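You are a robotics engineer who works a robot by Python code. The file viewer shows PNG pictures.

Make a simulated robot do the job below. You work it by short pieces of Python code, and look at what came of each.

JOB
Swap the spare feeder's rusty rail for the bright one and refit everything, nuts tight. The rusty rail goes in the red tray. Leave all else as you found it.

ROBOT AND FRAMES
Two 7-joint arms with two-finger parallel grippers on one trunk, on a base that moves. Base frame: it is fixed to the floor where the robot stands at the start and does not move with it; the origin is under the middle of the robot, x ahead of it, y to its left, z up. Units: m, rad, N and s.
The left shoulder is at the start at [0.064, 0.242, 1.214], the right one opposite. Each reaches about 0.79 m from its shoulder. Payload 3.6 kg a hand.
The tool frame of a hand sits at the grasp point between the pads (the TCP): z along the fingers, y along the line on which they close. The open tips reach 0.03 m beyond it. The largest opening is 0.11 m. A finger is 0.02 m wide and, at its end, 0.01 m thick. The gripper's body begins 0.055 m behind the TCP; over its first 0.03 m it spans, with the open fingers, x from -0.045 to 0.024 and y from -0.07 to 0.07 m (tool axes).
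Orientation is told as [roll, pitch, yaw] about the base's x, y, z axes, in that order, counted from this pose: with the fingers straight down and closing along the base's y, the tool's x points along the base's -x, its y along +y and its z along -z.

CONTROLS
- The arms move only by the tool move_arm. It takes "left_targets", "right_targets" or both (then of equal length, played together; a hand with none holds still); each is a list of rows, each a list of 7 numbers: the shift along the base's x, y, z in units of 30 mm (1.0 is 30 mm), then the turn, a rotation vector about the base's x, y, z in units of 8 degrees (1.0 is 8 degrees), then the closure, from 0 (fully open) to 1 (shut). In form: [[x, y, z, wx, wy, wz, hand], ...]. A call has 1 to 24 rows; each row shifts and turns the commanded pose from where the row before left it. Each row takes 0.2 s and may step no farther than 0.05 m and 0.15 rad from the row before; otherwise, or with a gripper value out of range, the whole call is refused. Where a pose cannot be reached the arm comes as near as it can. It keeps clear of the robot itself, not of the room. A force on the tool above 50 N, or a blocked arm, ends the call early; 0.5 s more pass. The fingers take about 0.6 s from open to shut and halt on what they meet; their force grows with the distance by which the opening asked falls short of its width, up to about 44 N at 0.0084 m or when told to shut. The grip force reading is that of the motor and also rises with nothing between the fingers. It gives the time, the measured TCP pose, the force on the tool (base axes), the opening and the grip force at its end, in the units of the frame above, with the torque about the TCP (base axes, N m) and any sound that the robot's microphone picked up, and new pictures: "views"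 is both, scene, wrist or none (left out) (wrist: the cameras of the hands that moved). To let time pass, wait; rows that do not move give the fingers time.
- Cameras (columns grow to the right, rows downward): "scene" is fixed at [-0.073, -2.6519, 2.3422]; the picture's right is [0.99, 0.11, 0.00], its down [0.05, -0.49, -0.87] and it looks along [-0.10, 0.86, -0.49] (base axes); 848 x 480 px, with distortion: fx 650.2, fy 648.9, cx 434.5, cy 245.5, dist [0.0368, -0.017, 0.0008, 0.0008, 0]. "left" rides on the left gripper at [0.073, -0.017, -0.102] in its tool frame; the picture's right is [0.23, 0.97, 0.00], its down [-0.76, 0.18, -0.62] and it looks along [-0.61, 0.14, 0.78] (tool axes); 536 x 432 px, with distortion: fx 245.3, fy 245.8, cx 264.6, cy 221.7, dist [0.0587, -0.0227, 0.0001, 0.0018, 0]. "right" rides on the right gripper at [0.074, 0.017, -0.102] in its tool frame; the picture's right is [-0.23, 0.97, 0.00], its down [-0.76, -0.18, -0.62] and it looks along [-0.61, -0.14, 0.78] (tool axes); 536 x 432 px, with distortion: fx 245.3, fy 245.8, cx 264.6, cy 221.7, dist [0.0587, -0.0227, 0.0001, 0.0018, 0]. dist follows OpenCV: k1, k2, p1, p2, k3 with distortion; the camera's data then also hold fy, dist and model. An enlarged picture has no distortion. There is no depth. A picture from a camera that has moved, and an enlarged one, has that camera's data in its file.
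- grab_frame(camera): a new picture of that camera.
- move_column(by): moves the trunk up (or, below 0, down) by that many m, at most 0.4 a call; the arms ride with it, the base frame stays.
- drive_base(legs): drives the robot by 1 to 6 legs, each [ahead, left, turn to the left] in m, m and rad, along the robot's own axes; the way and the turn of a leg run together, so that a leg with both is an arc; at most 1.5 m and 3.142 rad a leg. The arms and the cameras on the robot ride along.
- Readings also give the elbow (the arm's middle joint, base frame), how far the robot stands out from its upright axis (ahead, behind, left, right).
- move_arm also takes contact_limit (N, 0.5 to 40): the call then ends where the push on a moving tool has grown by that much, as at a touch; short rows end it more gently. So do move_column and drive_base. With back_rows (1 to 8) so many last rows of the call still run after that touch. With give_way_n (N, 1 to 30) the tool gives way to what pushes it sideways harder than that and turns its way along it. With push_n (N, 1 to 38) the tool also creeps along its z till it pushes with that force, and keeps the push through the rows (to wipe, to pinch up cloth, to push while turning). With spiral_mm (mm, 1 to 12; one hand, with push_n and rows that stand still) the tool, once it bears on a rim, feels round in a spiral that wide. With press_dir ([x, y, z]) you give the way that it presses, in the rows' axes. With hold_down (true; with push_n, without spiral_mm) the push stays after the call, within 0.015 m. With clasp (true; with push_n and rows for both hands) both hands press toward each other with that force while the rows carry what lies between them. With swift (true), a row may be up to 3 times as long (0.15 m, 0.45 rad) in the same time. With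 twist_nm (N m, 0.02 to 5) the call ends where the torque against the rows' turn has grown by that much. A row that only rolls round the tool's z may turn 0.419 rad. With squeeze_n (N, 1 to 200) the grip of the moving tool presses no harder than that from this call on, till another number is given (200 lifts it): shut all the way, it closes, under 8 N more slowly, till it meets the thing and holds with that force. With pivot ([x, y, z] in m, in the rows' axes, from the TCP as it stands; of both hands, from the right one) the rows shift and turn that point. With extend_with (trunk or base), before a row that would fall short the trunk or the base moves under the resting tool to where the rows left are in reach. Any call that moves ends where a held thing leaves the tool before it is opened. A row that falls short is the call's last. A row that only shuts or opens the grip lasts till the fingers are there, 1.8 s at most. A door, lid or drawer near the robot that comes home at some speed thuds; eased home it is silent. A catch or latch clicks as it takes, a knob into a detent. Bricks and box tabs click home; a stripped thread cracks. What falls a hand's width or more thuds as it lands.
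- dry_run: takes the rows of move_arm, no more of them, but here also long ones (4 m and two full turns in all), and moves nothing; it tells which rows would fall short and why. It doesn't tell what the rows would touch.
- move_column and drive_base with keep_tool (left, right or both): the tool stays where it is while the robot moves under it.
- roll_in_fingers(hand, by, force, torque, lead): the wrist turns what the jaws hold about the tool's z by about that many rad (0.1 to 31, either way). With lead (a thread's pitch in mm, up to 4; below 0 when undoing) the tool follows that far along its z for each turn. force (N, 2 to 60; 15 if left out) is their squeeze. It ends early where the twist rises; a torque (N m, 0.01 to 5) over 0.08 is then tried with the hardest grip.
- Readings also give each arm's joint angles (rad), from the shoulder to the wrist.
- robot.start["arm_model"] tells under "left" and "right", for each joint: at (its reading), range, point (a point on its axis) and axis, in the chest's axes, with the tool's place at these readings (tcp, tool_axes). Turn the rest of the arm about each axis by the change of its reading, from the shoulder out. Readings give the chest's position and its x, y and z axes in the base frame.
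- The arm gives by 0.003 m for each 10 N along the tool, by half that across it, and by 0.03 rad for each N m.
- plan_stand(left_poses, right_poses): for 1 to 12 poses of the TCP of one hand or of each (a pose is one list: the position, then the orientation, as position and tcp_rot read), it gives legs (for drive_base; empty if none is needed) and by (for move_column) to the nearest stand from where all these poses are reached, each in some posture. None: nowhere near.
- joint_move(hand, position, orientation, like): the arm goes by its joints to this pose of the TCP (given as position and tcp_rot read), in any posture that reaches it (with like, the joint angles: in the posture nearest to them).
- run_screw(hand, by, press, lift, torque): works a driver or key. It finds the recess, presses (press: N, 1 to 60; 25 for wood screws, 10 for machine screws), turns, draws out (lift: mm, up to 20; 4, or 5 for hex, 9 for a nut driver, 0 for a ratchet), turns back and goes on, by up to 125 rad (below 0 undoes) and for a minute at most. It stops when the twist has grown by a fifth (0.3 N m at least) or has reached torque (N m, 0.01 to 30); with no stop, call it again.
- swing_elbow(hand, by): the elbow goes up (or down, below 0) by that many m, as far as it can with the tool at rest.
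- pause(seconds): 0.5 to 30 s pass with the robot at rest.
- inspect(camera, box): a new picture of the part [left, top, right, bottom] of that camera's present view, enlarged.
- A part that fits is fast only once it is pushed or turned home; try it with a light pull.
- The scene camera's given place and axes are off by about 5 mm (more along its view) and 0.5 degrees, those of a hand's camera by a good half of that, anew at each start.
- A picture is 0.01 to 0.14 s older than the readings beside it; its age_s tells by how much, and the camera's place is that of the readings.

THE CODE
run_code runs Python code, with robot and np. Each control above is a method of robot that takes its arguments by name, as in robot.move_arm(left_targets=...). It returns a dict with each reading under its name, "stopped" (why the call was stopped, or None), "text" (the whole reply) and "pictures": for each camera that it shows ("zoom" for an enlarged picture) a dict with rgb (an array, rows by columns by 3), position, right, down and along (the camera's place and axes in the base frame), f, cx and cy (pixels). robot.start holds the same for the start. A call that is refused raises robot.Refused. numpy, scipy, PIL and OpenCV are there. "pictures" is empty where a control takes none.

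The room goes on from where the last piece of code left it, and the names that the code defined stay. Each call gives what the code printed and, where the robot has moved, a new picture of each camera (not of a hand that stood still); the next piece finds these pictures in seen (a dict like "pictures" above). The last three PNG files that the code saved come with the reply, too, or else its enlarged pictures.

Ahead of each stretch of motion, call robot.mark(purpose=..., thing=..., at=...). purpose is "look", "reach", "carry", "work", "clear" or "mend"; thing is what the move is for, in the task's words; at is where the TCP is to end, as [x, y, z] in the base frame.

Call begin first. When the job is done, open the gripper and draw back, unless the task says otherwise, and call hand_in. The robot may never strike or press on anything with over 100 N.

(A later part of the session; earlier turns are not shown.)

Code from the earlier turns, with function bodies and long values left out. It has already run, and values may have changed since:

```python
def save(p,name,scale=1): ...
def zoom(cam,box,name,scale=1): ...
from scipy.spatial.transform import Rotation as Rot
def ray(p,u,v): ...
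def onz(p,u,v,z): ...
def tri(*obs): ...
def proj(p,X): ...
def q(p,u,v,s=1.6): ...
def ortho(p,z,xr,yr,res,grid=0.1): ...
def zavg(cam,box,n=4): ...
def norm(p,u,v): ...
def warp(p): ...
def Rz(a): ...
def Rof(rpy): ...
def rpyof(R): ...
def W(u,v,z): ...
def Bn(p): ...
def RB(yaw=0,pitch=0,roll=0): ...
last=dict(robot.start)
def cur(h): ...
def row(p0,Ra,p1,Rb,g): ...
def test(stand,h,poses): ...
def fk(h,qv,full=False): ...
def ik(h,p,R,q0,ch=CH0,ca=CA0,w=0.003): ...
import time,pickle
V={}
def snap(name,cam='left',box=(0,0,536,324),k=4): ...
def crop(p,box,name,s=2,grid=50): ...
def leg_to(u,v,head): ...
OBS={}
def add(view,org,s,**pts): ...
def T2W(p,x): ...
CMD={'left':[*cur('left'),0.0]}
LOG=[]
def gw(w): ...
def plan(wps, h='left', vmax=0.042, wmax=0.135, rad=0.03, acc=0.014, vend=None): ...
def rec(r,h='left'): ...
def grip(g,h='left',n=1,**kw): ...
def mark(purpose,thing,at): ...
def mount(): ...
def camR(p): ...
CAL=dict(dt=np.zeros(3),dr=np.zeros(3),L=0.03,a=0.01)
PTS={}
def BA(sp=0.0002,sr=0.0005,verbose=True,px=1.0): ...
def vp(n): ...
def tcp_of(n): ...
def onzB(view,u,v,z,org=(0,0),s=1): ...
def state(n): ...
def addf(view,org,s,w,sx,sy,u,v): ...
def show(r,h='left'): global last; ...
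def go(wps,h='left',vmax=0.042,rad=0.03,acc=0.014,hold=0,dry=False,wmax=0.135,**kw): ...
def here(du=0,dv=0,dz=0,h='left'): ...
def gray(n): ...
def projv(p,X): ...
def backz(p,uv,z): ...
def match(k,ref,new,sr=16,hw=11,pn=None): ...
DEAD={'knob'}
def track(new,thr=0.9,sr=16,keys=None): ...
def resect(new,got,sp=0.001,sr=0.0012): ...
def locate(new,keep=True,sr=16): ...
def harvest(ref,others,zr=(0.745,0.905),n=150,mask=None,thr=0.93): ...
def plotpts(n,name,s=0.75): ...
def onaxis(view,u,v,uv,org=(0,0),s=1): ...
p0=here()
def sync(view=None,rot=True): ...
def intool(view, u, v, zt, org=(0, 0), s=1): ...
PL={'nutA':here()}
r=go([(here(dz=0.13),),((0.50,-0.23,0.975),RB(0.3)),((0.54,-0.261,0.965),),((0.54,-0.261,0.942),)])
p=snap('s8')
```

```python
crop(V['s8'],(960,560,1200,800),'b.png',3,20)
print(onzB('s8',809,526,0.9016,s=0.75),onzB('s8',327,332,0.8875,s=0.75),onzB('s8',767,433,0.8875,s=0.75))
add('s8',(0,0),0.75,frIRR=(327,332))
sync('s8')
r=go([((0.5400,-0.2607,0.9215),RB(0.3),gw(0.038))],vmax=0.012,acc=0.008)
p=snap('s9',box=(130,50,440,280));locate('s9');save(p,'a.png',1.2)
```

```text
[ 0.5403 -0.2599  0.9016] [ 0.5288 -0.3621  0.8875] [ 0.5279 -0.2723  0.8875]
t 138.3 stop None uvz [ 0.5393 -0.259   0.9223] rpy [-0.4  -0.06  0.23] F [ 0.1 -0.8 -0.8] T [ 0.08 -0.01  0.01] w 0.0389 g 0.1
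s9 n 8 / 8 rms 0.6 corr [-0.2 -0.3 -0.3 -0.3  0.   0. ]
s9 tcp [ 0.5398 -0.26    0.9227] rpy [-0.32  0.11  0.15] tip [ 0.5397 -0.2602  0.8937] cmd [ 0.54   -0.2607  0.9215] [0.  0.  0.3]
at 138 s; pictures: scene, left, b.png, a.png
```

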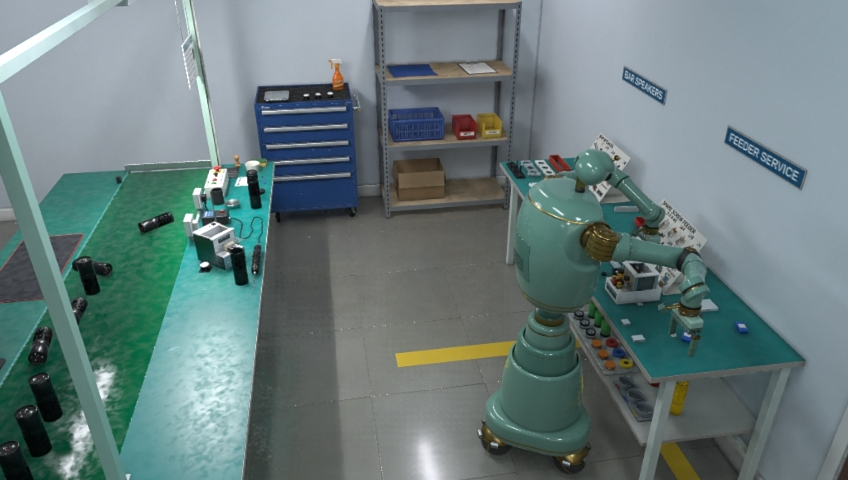

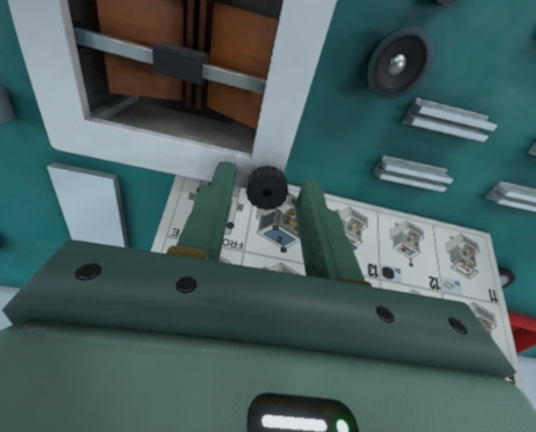

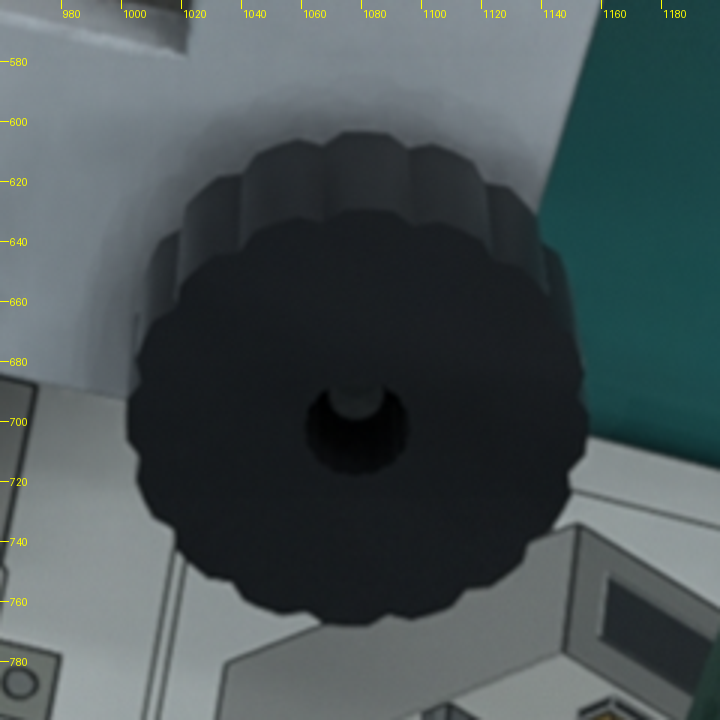

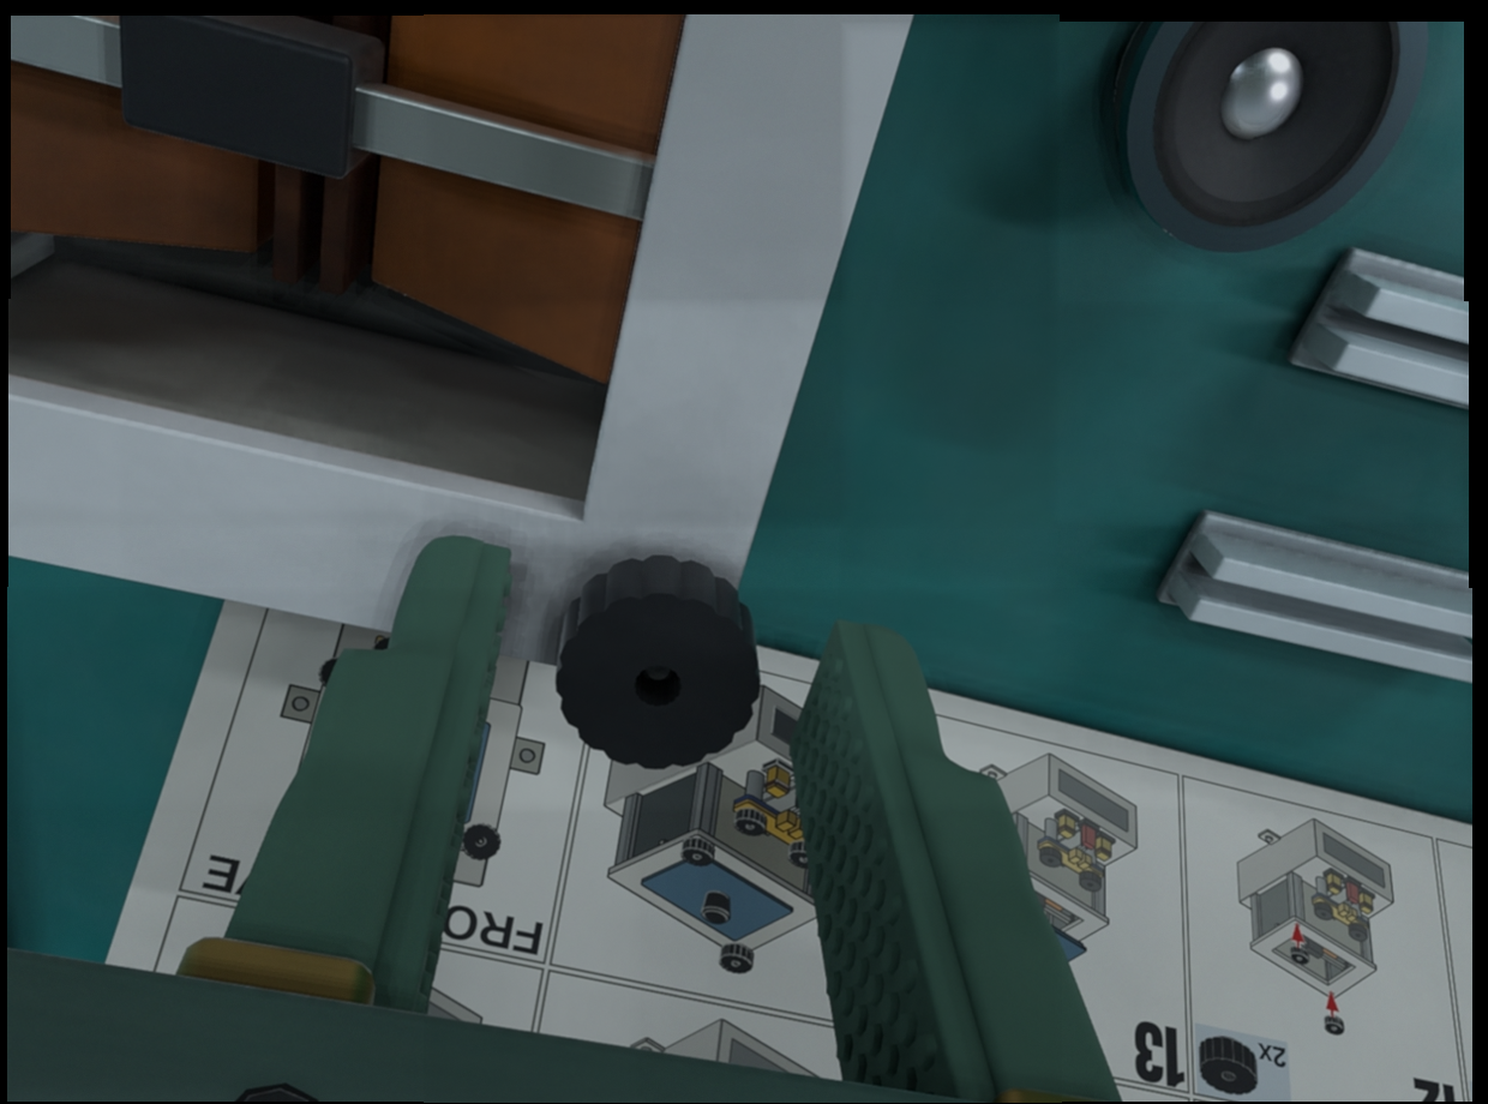

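```python
add('s9',(0,0),1.2,nutB=(658,684),frIRL=(584,519));add('s8',(0,0),0.75,frIRL=(767,433))
mark('work','rear left top nut',(0.54,-0.2603,0.93))
r=robot.roll_in_fingers(hand='left',by=-31,force=20,torque=0.3,lead=-0.8);show(r);rec(r)
CMD['left']=[*cur('left'),1.0 if last['left_grip_force']>3 else gw(last['left_width'])];sync()
DEAD.add('nutB')
p=snap('s10');save(p,'a.png',0.75);locate('s10')
```

```text
t 206.3 stop None uvz [ 0.5397 -0.2595  0.925 ] rpy [-0.34 -0.63 80.39] F [ 0.4  0.1 -0.1] T [0.01 0.01 0.  ] w 0.0382 g 0.1
    fingers rolled: -17.104 | strokes: 6
s10 n 9 / 12 rms 0.78 corr [-0.5  1.6 -0.  -0.4 -0.7  0.4]
s10 tcp [ 0.5401 -0.2597  0.9248] rpy [-0.24 -0.44 80.36] tip [ 0.5403 -0.2595  0.8958] cmd [ 0.54   -0.2604  0.925 ] [-0.27 -0.55 80.36]
at 206 s; pictures: scene, left, a.png
```

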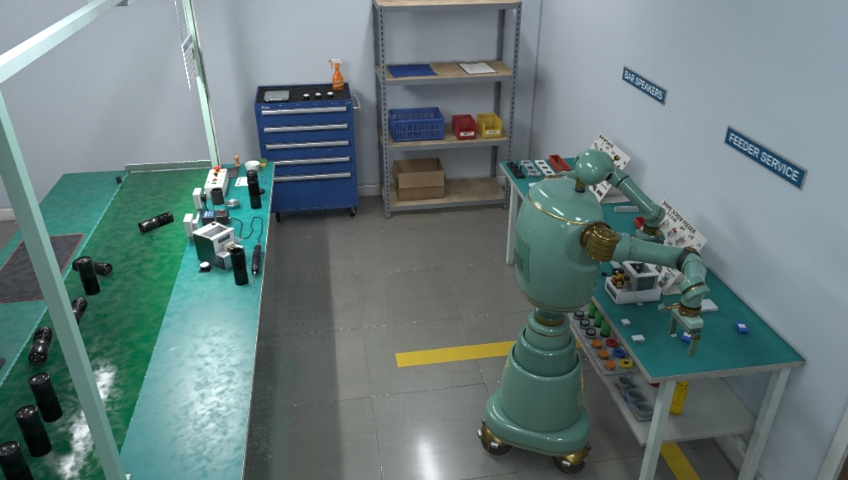

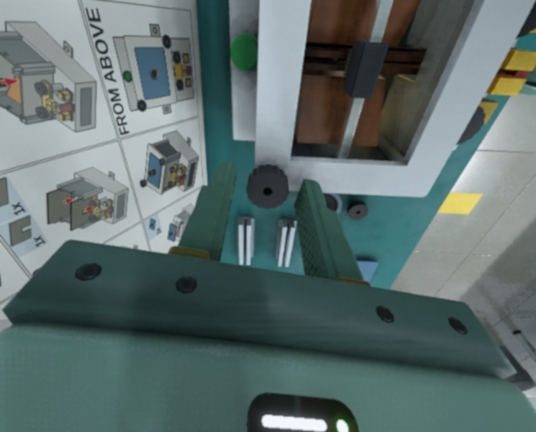

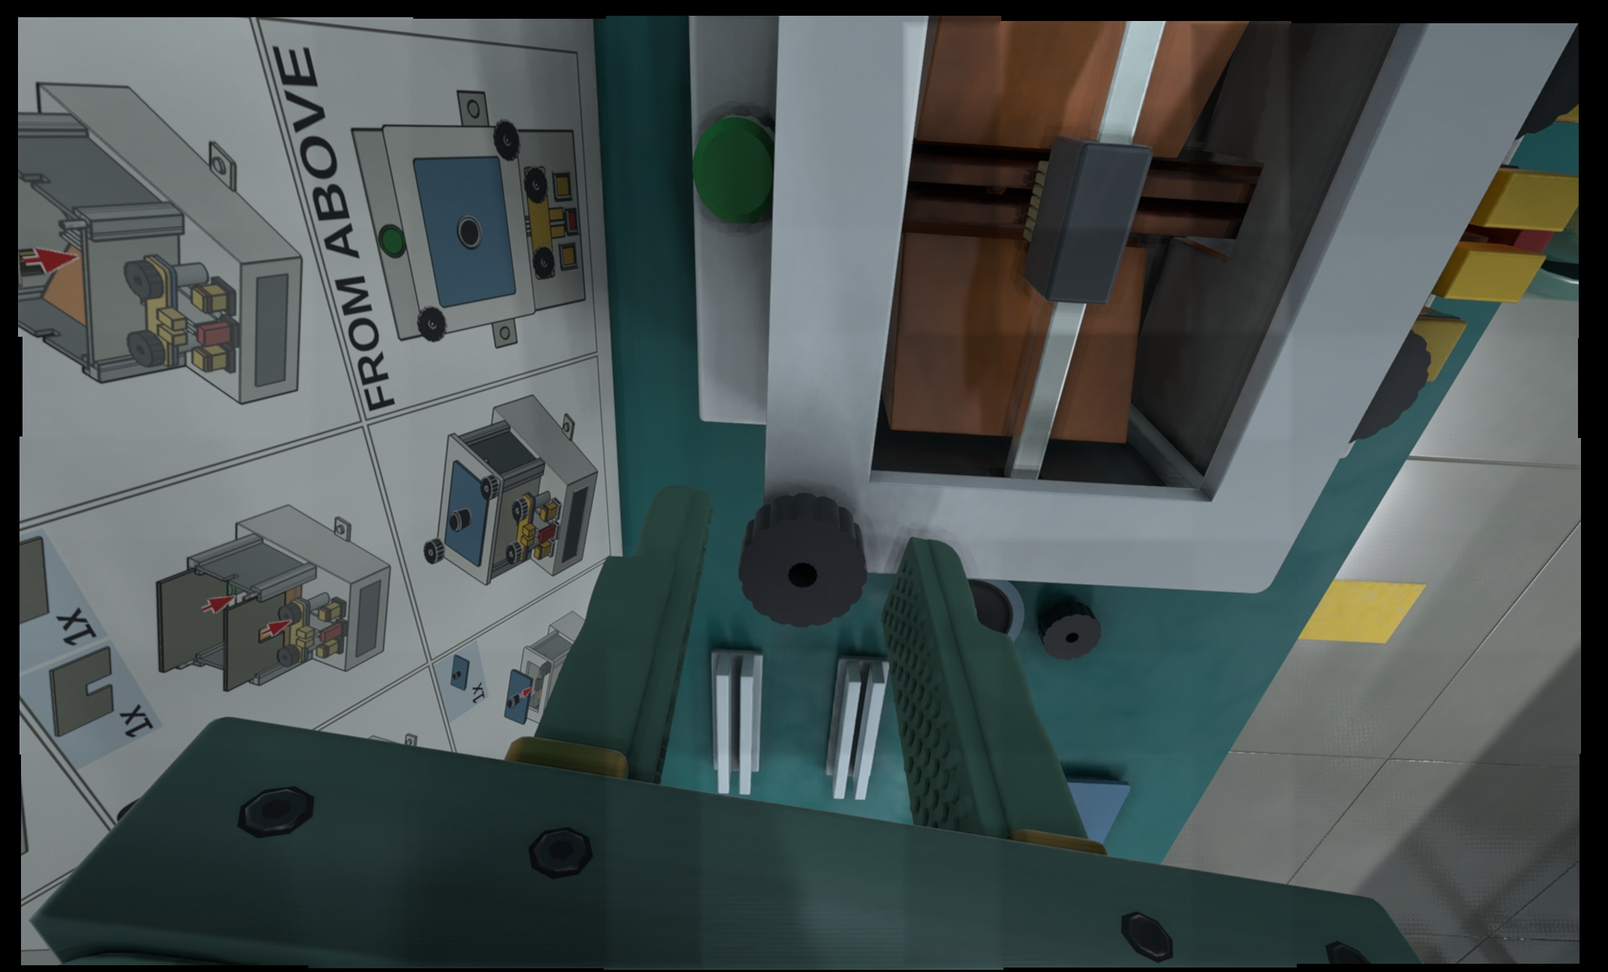

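```python
add('s10',(0,0),0.75,frIRL=(869,482),frIFL=(1215,500))
r=robot.roll_in_fingers(hand='left',by=-15,force=15,lead=-0.8);show(r);rec(r)
CMD['left']=[*cur('left'),1.0 if last['left_grip_force']>3 else gw(last['left_width'])];sync()
p=snap('s11');save(p,'a.png',0.75);locate('s11')
```

```text
t 272.2 stop it has come off its thread and is still held uvz [ 0.5407 -0.2599  0.9328] rpy [ 0.74 -1.03 40.45] F [-0.7 -0.1 -0.3] T [-0.03 -0.01  0.  ] w 0.0243 g 12.3
    fingers rolled: -14.992 | strokes: 6 | stopped: it has come off its thread and is still held
s11 n 16 / 18 rms 0.63 corr [ 1.4  0.  -0.7 -0.6  3.4  3.5]
s11 tcp [ 0.5414 -0.2605  0.9329] rpy [ 0.85 -0.93 40.49] tip [ 0.5415 -0.2599  0.9039] cmd [ 0.5406 -0.2601  0.9332] [ 0.72 -1.05 40.37]
at 272 s; pictures: scene, left, a.png
```

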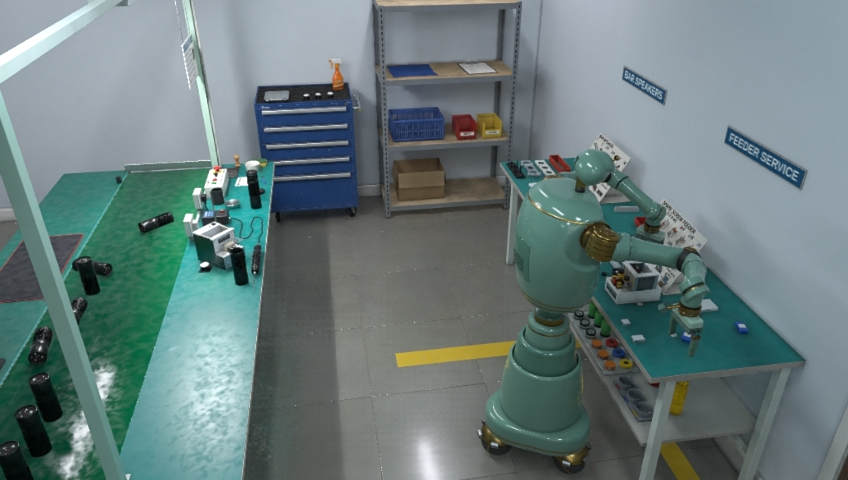

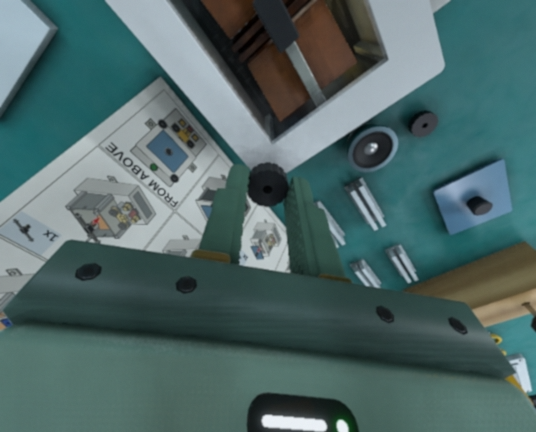

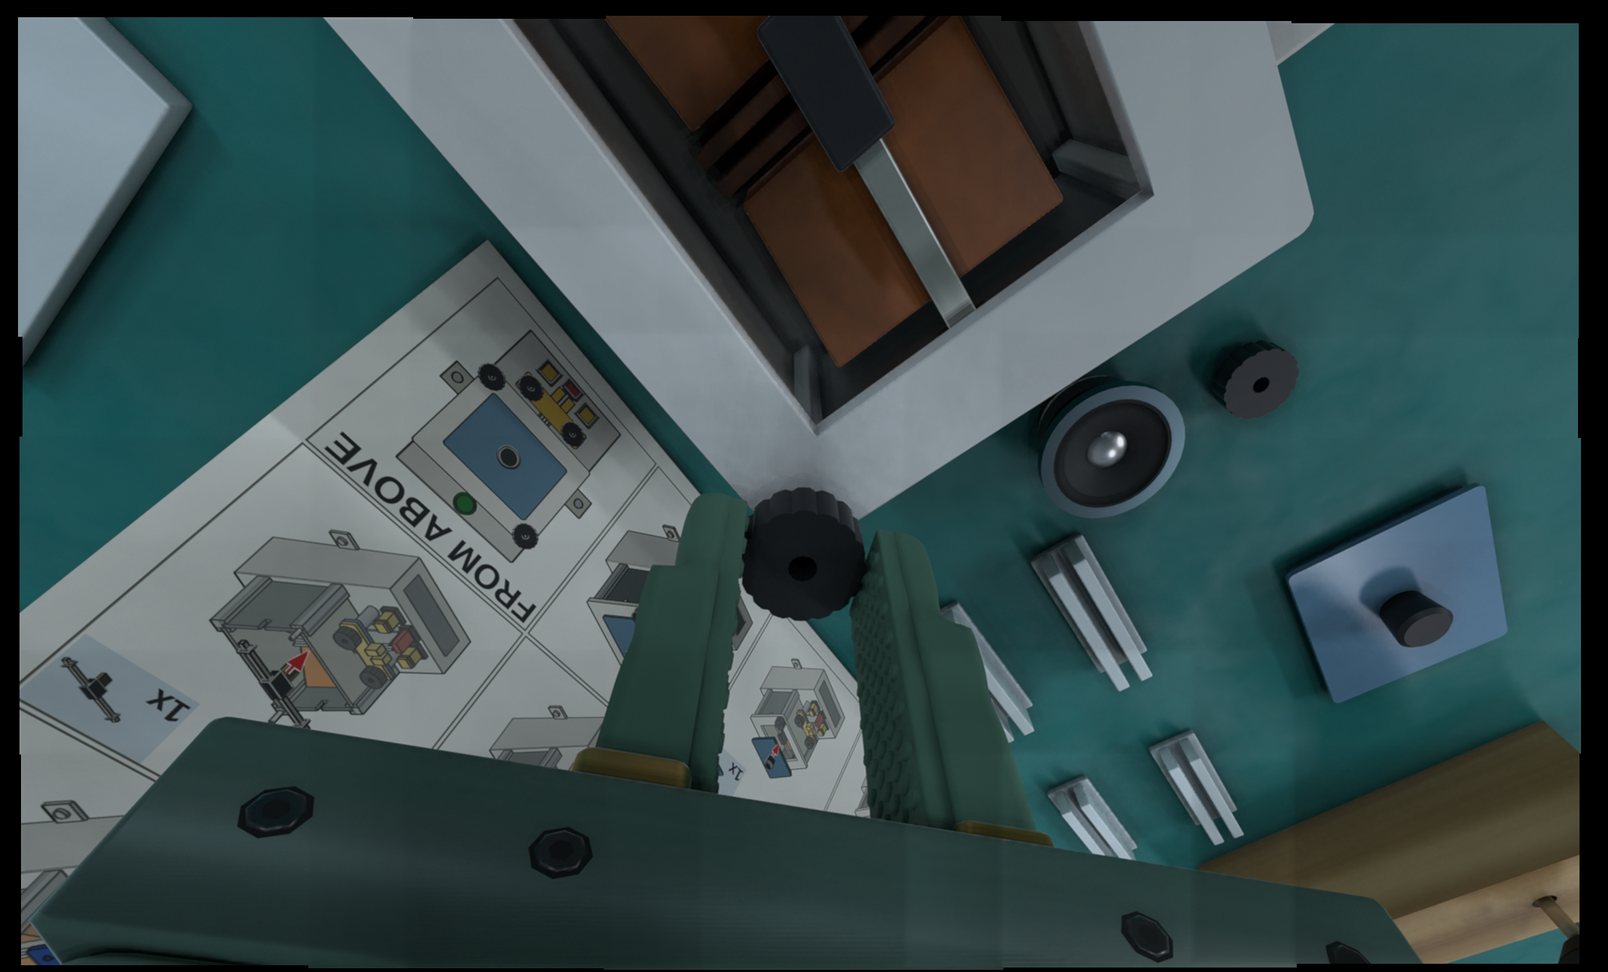

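```python
z=zoom('left',[0,160,165,260],'a.png',2.6)
add('s11',(0,0),0.75,frIRL=(817,436),frIFL=(1155,194))
mark('carry','rear left top nut',(0.36,-0.15,0.786))
p0=here()
r=go([(p0+[0,0,0.045],),((0.44,-0.18,0.965),RB(15)),((0.36,-0.15,0.89),RB(0.3)),((0.36,-0.15,0.795),)],squeeze_n=20)
r=go([((0.36,-0.15,0.779),)],contact_limit=3,vmax=0.0025,acc=0.003)
```

```text
t 275.1 stop None uvz [ 0.3585 -0.1498  0.7945] rpy [ 0.   -0.11  0.74] F [-0.2  0.3  0.6] T [ 0.01 -0.02 -0.01] w 0.024 g 16.6
t 276.7 stop stopped in row 5 (left hand): the force on the tool changed by as much as was asked; the commanded pose now lies on the row's line, as far along as the tool got uvz [ 0.3594 -0.1522  0.7888] rpy [0.   0.   0.69] F [-0.4 -0.8  0.4] T [-0.03  0.04  0.03] w 0.024 g 17.3
    stopped in row 5 (left hand): the force on the tool changed by as much as was asked; the commanded pose now lies on the row's line, as far along as the tool got
at 277 s; pictures: scene, left, a.png
```

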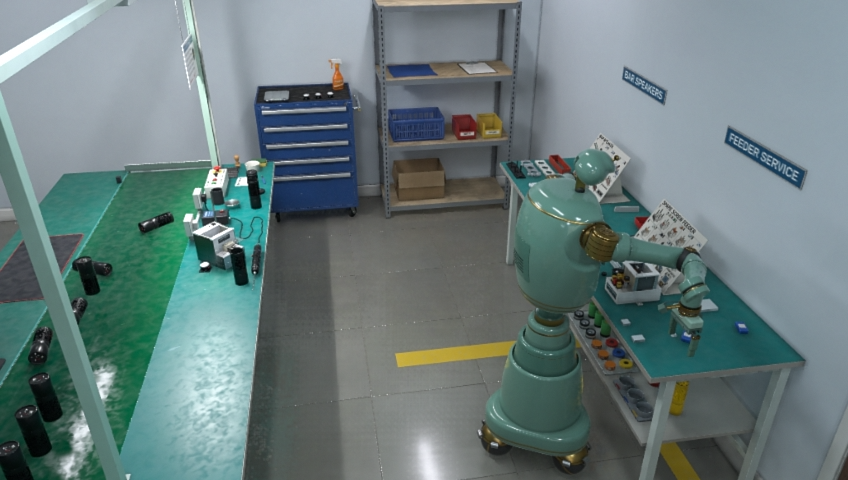

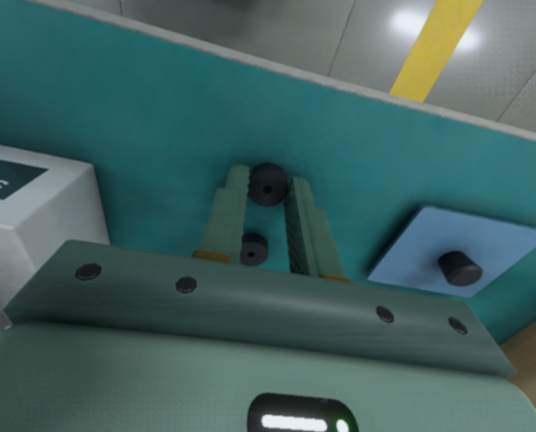

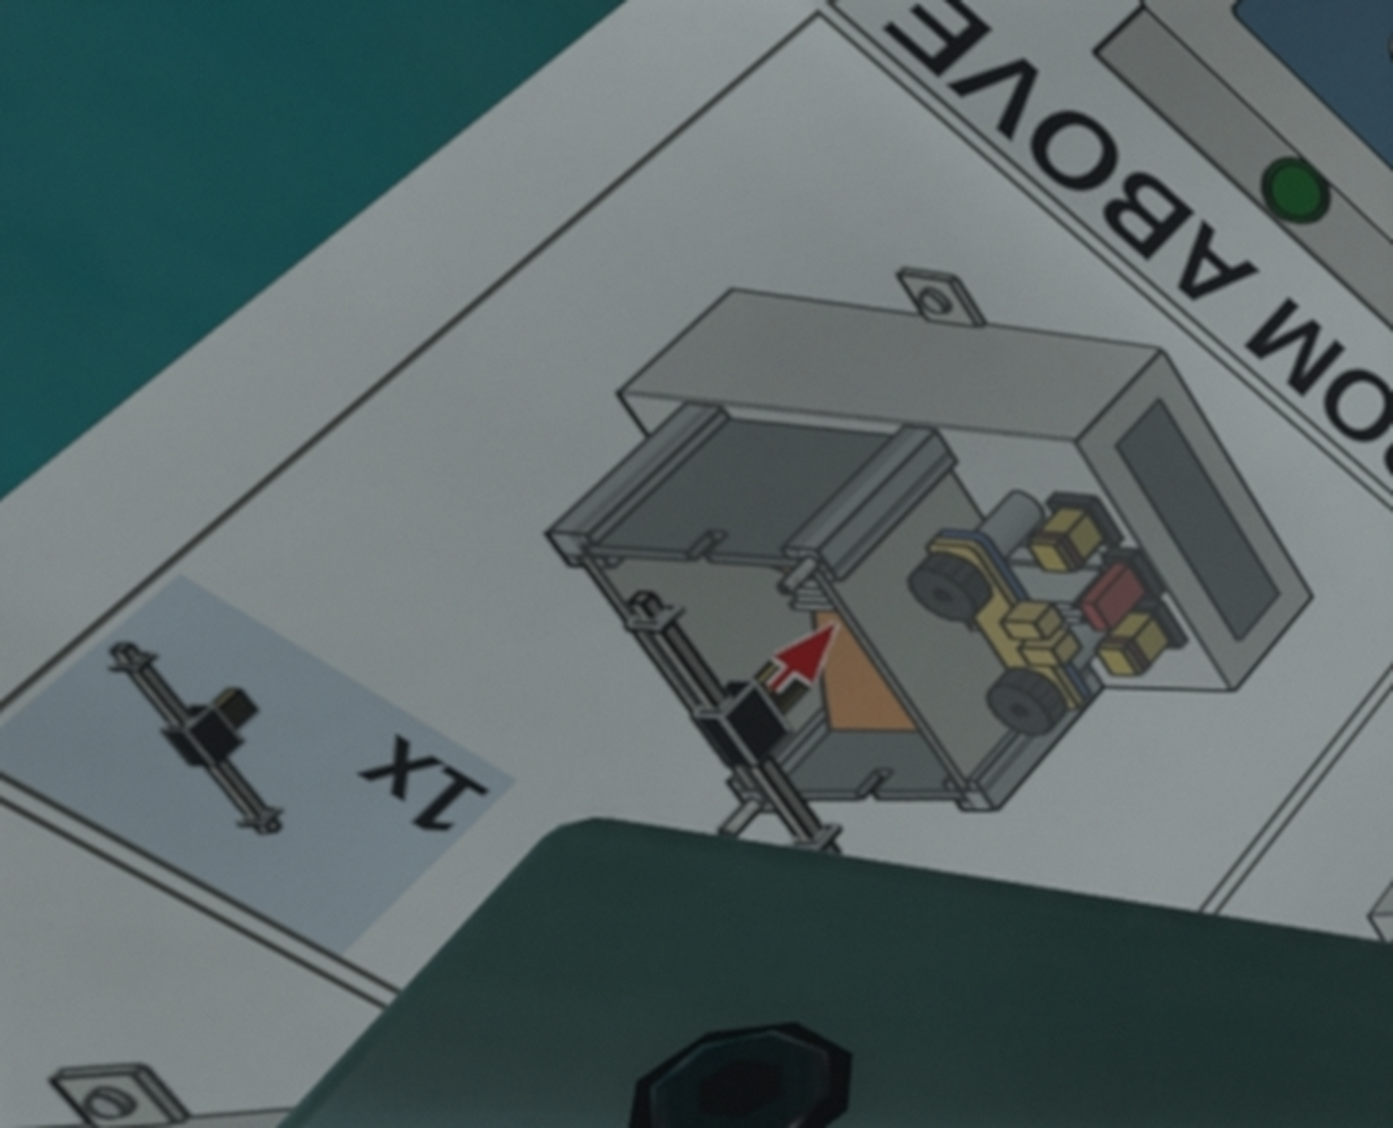

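```python
mark('clear','rear left top nut',(0.36,-0.15,0.85))
r=grip(gw(0.040));sync();PL['nutB']=here()
p=snap('nutB_down',box=(200,125,334,233))
mark('reach','top frame',(0.493,-0.373,0.912))
r=go([(here(dz=0.14),),((0.43,-0.27,0.975),RB(0.3),gw(0.037)),((0.493,-0.373,0.965),),((0.493,-0.373,0.935),)])
p=snap('s12');save(p,'a.png',0.75);locate('s12')
crop(p,(800,150,1900,1000),'b.png',1.5)
```

```text
t 277.2 stop None uvz [ 0.3594 -0.1501  0.7871] rpy [0.   0.   0.69] F [ 0.6 -0.6  0.2] T [0.02 0.02 0.01] w 0.0398 g 0.1
t 280.2 stop None uvz [ 0.4935 -0.3737  0.9345] rpy [0.23 0.   0.34] F [-0.3 -0.1  0.2] T [-0.02 -0.05 -0.01] w 0.0368 g 0.0
s12 n 35 / 36 rms 0.79 corr [ 0.1  0.1 -0.3 -1.3  2.5  0.6]
s12 tcp [ 0.4936 -0.3745  0.9355] rpy [0.15 0.02 0.32] tip [ 0.4936 -0.3745  0.9065] cmd [ 0.493 -0.373  0.935] [0.  0.  0.3]
at 280 s; pictures: scene, left, a.png, b.png
```

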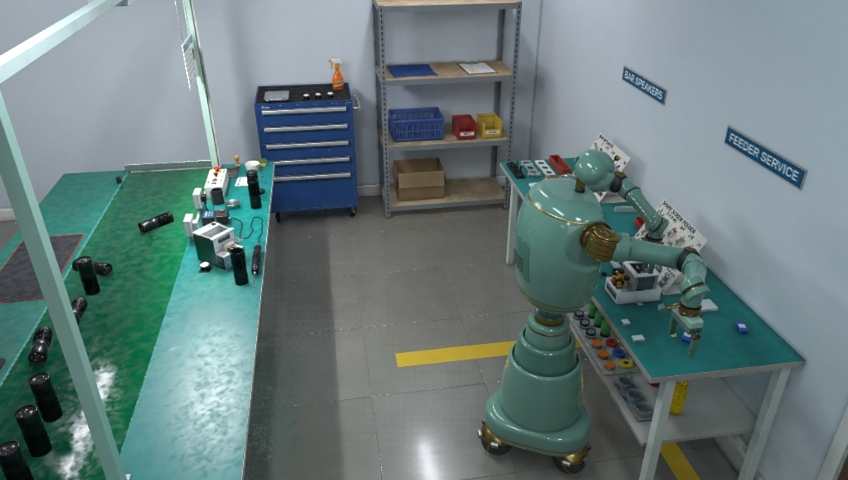

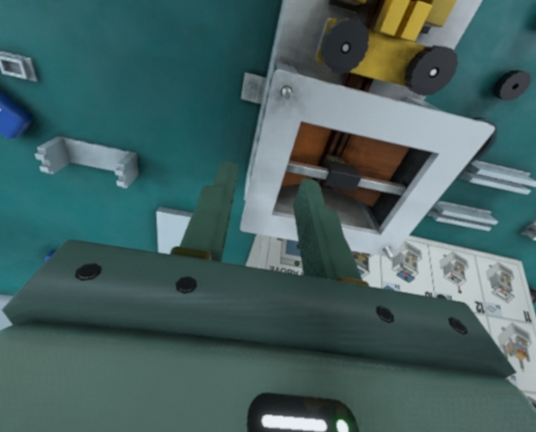

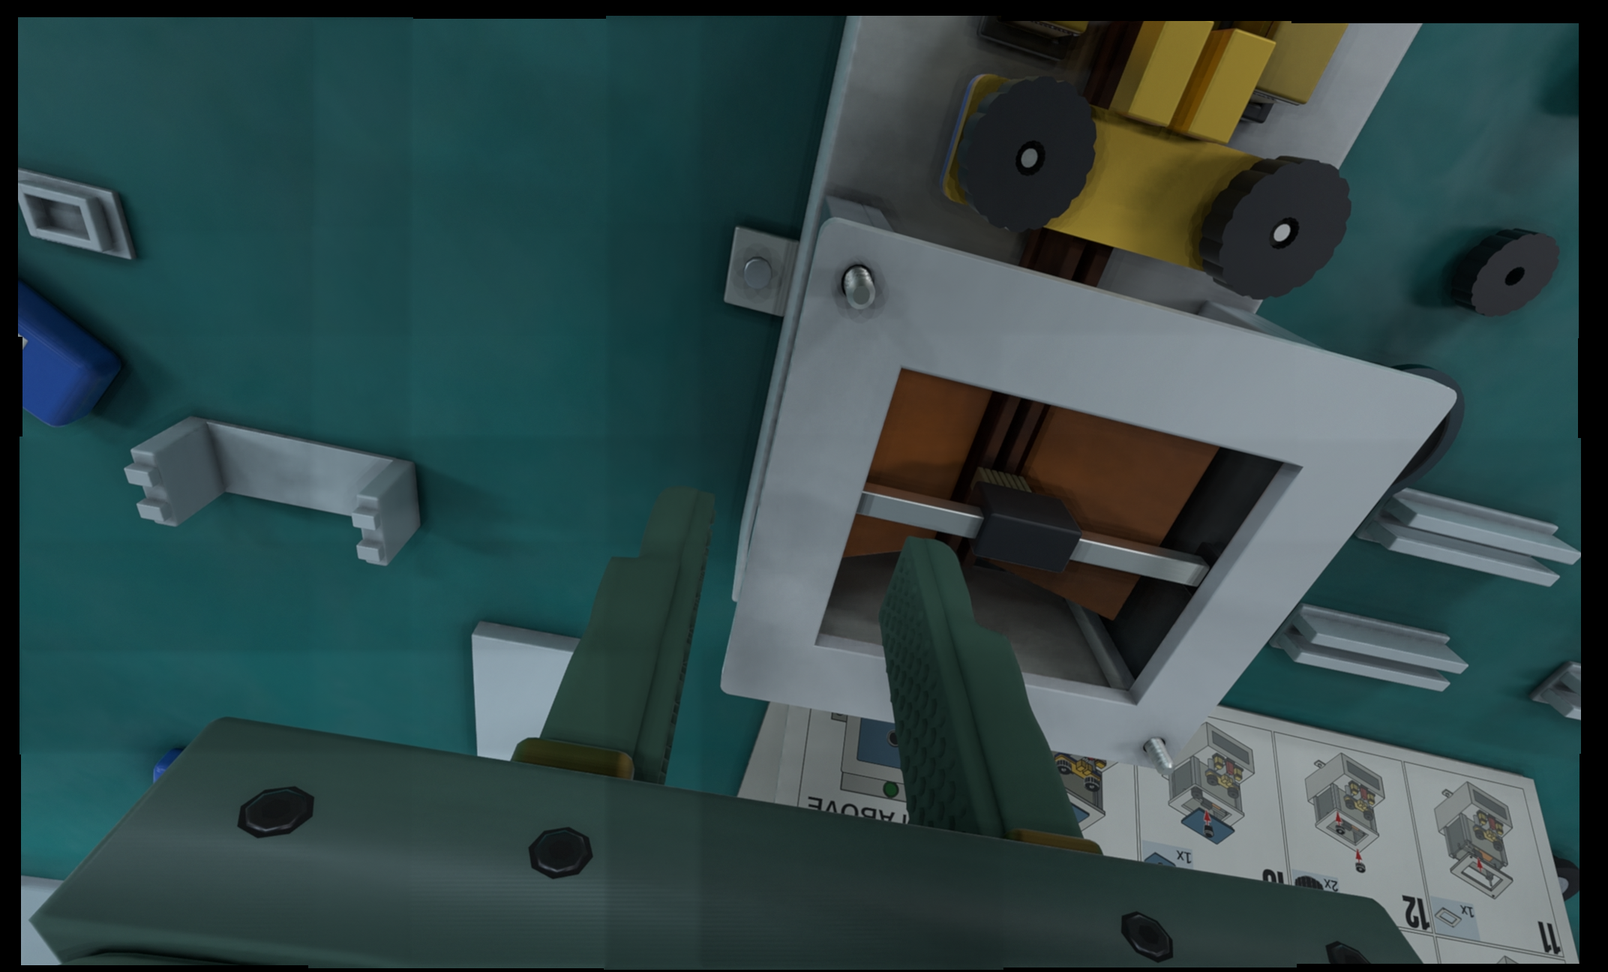

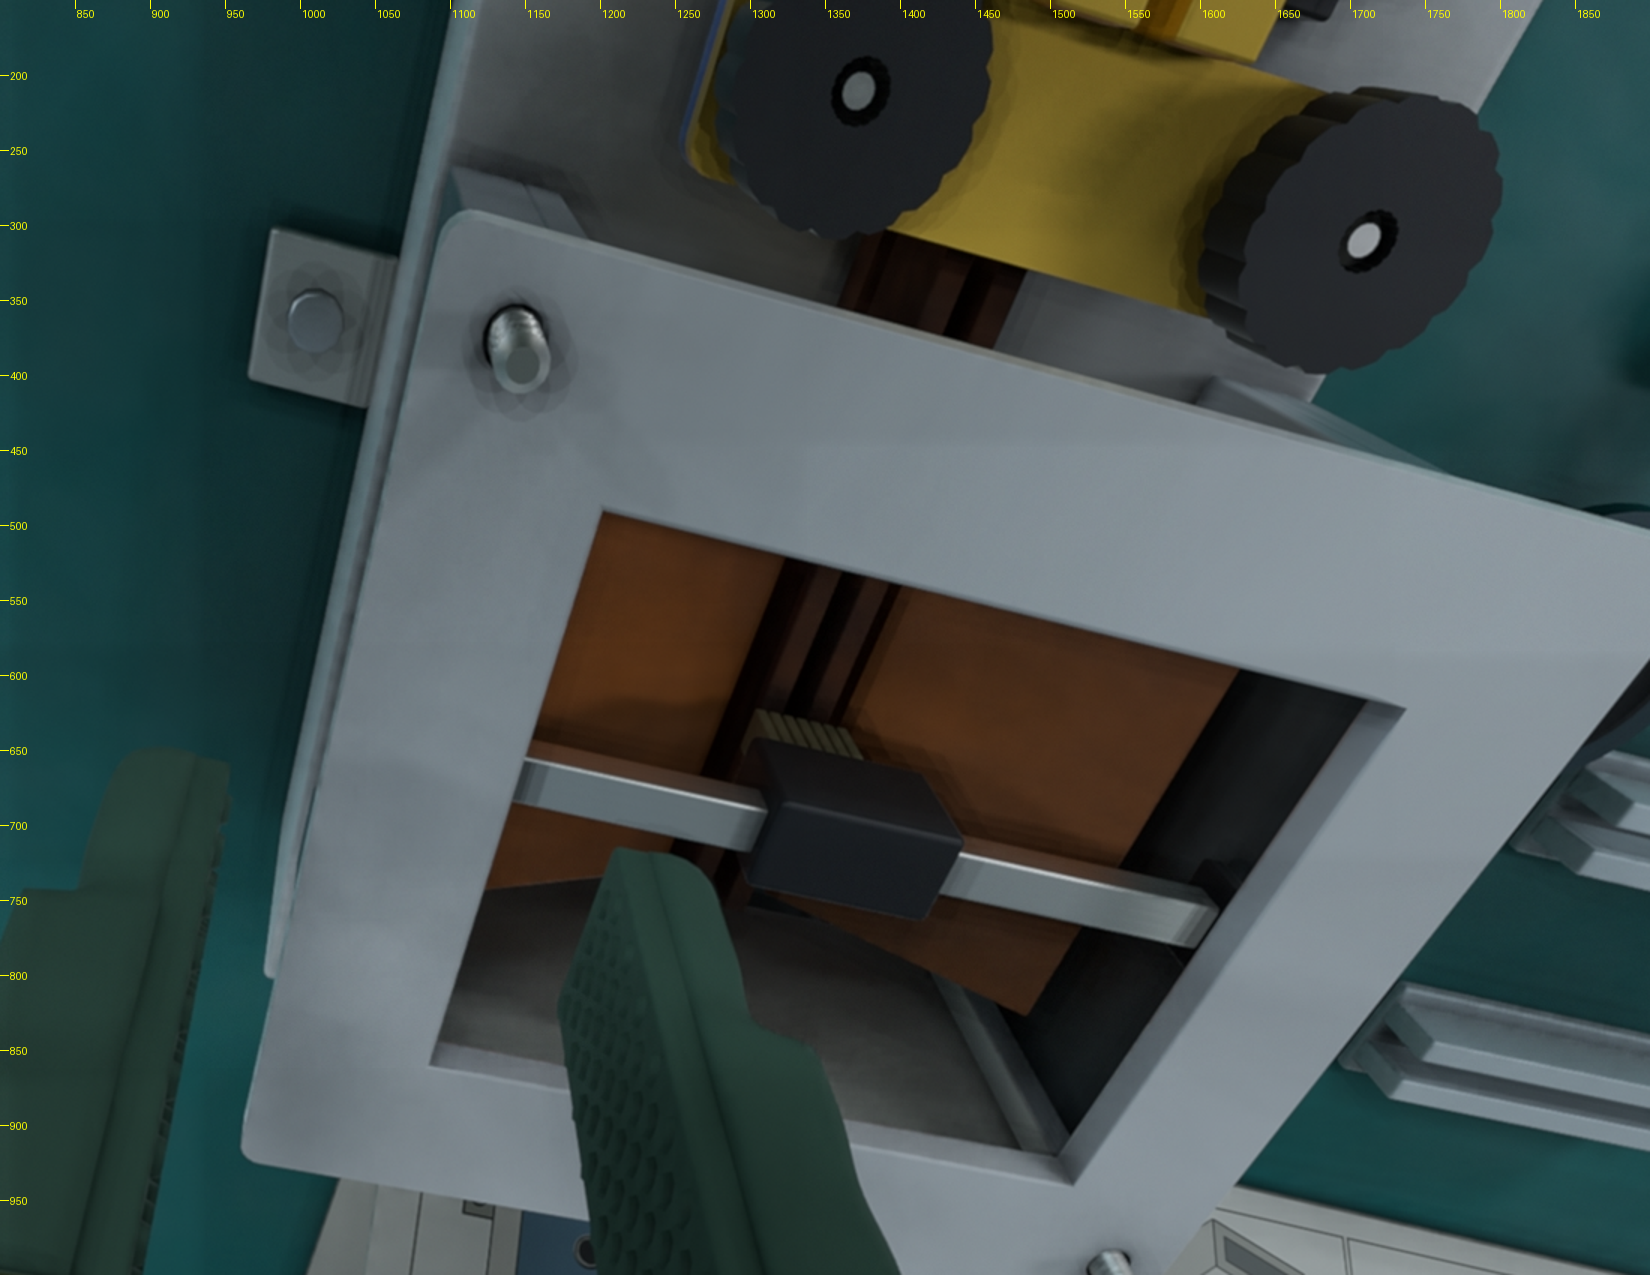

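```python
o=(800,150)
add('s12',o,1.5,frIFR=(603,510),frIFL=(1408,709),frIRR=(429,1066),frIRL=(1075,1186),studA=(521,366),hubFL=(963,842),hubRL=(925,920),hubRR=(747,885),hubFR=(783,802))
add('s8',(0,0),0.75,hubFL=(641,166),hubRL=(636,236),hubRR=(511,205),hubFR=(512,135))
add('s10',(0,0),0.75,hubFL=(1108,302),hubRL=(1052,302),hubRR=(1087,143),hubFR=(1151,146))
for v in ('s10','s11','s12'): pass
harvest('s11',['s10','s2','s8','s9','s12','s4'],zr=(0.745,0.86),n=250,thr=0.9)
harvest('s9',['s10','s2','s8','s11','s12','s4'],zr=(0.745,0.86),n=200,thr=0.9)
for k in list(PTS):
    if np.linalg.norm(PTS[k][:2]-[0.492,-0.173])<0.03: del PTS[k],OBS[k]
t=time.time();BA(0.0008,0.0012);print(time.time()-t,len(PTS))
for k in ['frIFR','frIFL','frIRR','frIRL','studA','hubFL','hubRL','hubRR','hubFR','so1','so2','bl2']: print(k,PTS[k])
state('s12')
zt=np.mean([PTS[k][2] for k in ['frIFL','frIRR','frIRL']])
print('bottom of inner corners',onaxis('s12',1059,1156,PTS['frIRL'][:2],o,1.5),onaxis('s12',438,1042,PTS['frIRR'][:2],o,1.5),onaxis('s12',1368,700,PTS['frIFL'][:2],o,1.5))
print('outer right edge',onzB('s12',425,280,zt,o,1.5),onzB('s12',243,1140,zt,o,1.5),'inner',onzB('s12',603,510,zt,o,1.5))
print('shaft',onzB('s12',527,759,0.881,o,1.5),onzB('s12',513,801,0.881,o,1.5))
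crop(V['s12'],(1460,930,1640,1060),'a.png',6,20)
```

```text
harvested 40
harvested 23
rms px 0.47 cost 152.6 finger res [ 0.3  0.8  0.1  1.9  1.   0.7 -0.  -0.1 -0.8 -0.   0.7 -0.1  0.5 -2.6
  0.7  0.4 -1.8 -0.4  0.6  0.4  0.  -0.2 -0.1 -2.2]
dt(tool) mm [ 0.23 -0.34  1.16] sd [0.21 0.94 1.2 ] dr mrad [ 1.2 -3.6 -4.2] [1.  1.3 1.3] L,a,dw [0.0288 0.0097 0.0007] [0.0015 0.0001 0.0001]
{'lid_grip': [-0.5, 0.4, 0.7, -0.6, 0.5, -0.1], 'nutA_grip': [0.7, 0.5, -0.4, -0.2, 0.5, -1.1], 's1': [-0.5, -0.3, 0.3, 0.2, -1.6, 0.1], 's10': [-0.3, 1.8, -0.0, 0.1, 0.2, -0.6], 's11': [0.4, 0.0, -0.4, -0.1, 0.6, 2.0], 's12': [-0.2, 0.1, -0.4, -0.9, 1.2, 0.2], 's2': [-0.9, -0.4, 0.0, 0.7, 0.0, -0.1], 's3': [-1.7, -0.1, -0.0, -0.2, 0.0, -0.6], 's4': [0.6, -0.3, -0.6, 0.5, -0.5, 0.6], 's5': [1.2, 0.0, 0.1, -0.4, 0.1, -1.0], 's6': [0.9, -0.7, 0.2, -0.4, -0.3, 0.2], 's7': [0.4, 1.0, 0.3, 0.9, -0.5, -0.6], 's8': [0.2, -1.3, 0.2, 0.5, -0.3, -1.2], 's9': [0.1, -0.3, -0.0, -0.3, 0.4, 0.4], 'start': [-0.8, -0.2, 0.1, -0.1, -0.2, 1.0]}
bad [('yR_FR', 's7', [1.6, -2.7]), ('yR_FL', 's7', [-1.6, -4.0]), ('yR_RL', 's7', [-3.0, 0.7]), ('tabL_FL', 's7', [0.0, 2.5]), ('red_RL', 's7', [-1.4, 3.7]), ('tabR_FR', 's1', [2.6, 2.3]), ('tabR_FR', 's7', [0.9, -3.0]), ('hubRL', 's10', [-2.7, -0.3])]
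2.77130389213562 151
Traceback (most recent call last):
  File "code41", line 12, in <module>
    for k in ['frIFR','frIFL','frIRR','frIRL','studA','hubFL','hubRL','hubRR','hubFR','so1','so2','bl2']: print(k,PTS[k])
                                                                                                                  ~~~^^^
KeyError: 'frIFR'
at 280 s; pictures: none, as the robot has not moved
```

```python
o=(800,150)
for k in ['frIFL','frIRR','frIRL','studA','hubFL','hubRL','hubRR','hubFR','so1','so2','bl2','studR','studL','bTFR','bTFL','bBFR']: print(k,PTS[k])
state('s12')
zt=np.mean([PTS[k][2] for k in ['frIFL','frIRR','frIRL']])
print('bottom of inner corners',onaxis('s12',1059,1156,PTS['frIRL'][:2],o,1.5),onaxis('s12',438,1042,PTS['frIRR'][:2],o,1.5),onaxis('s12',1368,700,PTS['frIFL'][:2],o,1.5))
print('outer right edge',onzB('s12',425,280,zt,o,1.5),onzB('s12',243,1140,zt,o,1.5),'inner',onzB('s12',603,510,zt,o,1.5))
print('shaft',onzB('s12',527,759,0.881,o,1.5),onzB('s12',513,801,0.881,o,1.5))
crop(V['s12'],(1460,930,1640,1060),'a.png',6,20)
```

```text
frIFL [ 0.4576 -0.2733  0.8876]
frIRR [ 0.5283 -0.3625  0.8873]
frIRL [ 0.5276 -0.2726  0.8873]
studA [ 0.446  -0.3756  0.897 ]
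hubFL [ 0.4872 -0.3062  0.8774]
hubRL [ 0.4982 -0.3058  0.8786]
hubRR [ 0.4988 -0.3295  0.8784]
hubFR [ 0.4878 -0.3296  0.8774]
so1 [ 0.5009 -0.6331  0.7535]
so2 [ 0.5199 -0.6024  0.7546]
bl2 [ 0.5505 -0.6333  0.77  ]
studR [ 0.4214 -0.3463  0.8626]
studL [ 0.4209 -0.2904  0.8623]
bTFR [ 0.3763 -0.382   0.8105]
bTFL [ 0.3755 -0.2552  0.8102]
bBFR [ 0.3763 -0.382   0.7514]
s12 tcp [ 0.4935 -0.3745  0.9354] rpy [ 0.15 -0.06  0.3 ] tip [ 0.4935 -0.3744  0.9066] cmd [ 0.493 -0.373  0.935] [0.  0.  0.3]
bottom of inner corners [ 0.5274 -0.2724  0.8812] [ 0.5279 -0.3612  0.8824] [ 0.4592 -0.2738  0.8822]
outer right edge [ 0.4431 -0.3848  0.8874] [ 0.5459 -0.3832  0.8874] inner [ 0.4583 -0.3629  0.8874]
shaft [ 0.488  -0.3612  0.881 ] [ 0.4934 -0.3612  0.881 ]
at 280 s; pictures: a.png
```

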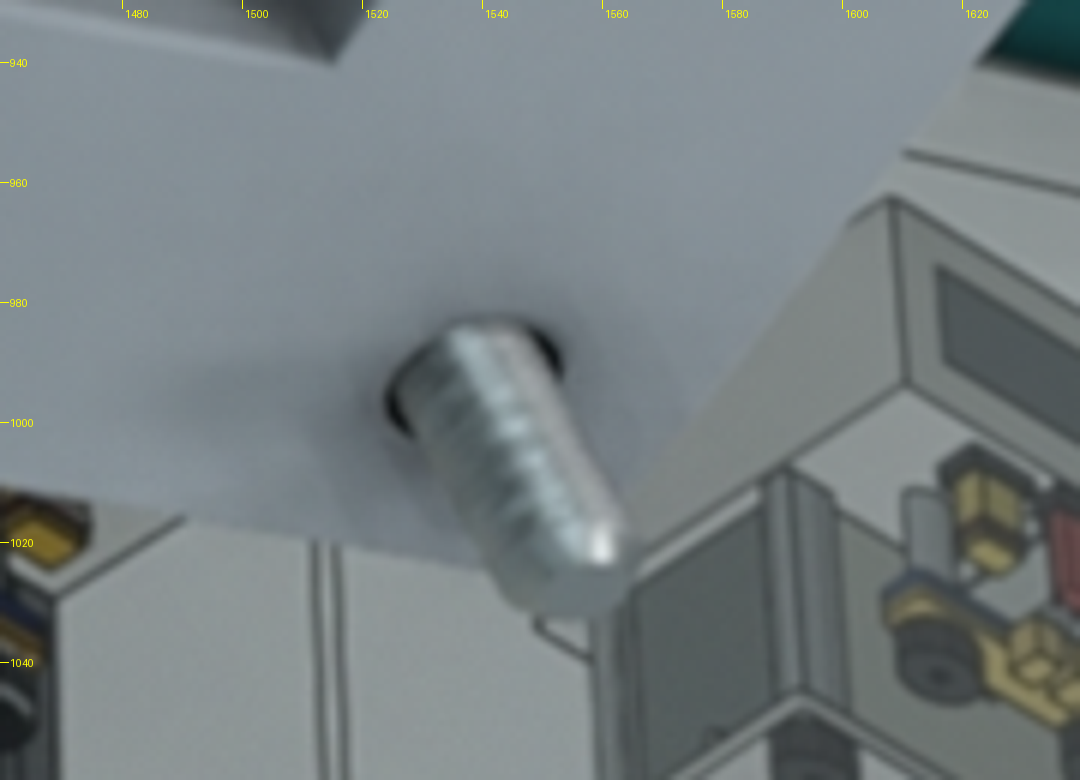

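```python
FY=0.37
sync('s12')
r=go([((0.493,-0.3733,0.9118),RB(FY),gw(0.034))],vmax=0.012,acc=0.008)
p=snap('s13');locate('s13');save(p,'a.png',0.75)
```

```text
t 281.3 stop None uvz [ 0.493  -0.3719  0.9126] rpy [-0.17  0.11  0.29] F [ 0.7 -0.5  0. ] T [0.   0.   0.01] w 0.0336 g 0.1
s13 n 31 / 32 rms 0.71 corr [-1.   0.1  0.2  1.2 -0.9 -0.4]
s13 tcp [ 0.4933 -0.3723  0.9124] rpy [-0.12  0.14  0.18] tip [ 0.4933 -0.3723  0.8836] cmd [ 0.493  -0.3733  0.9118] [0.   0.   0.37]
at 281 s; pictures: scene, left, a.png
```

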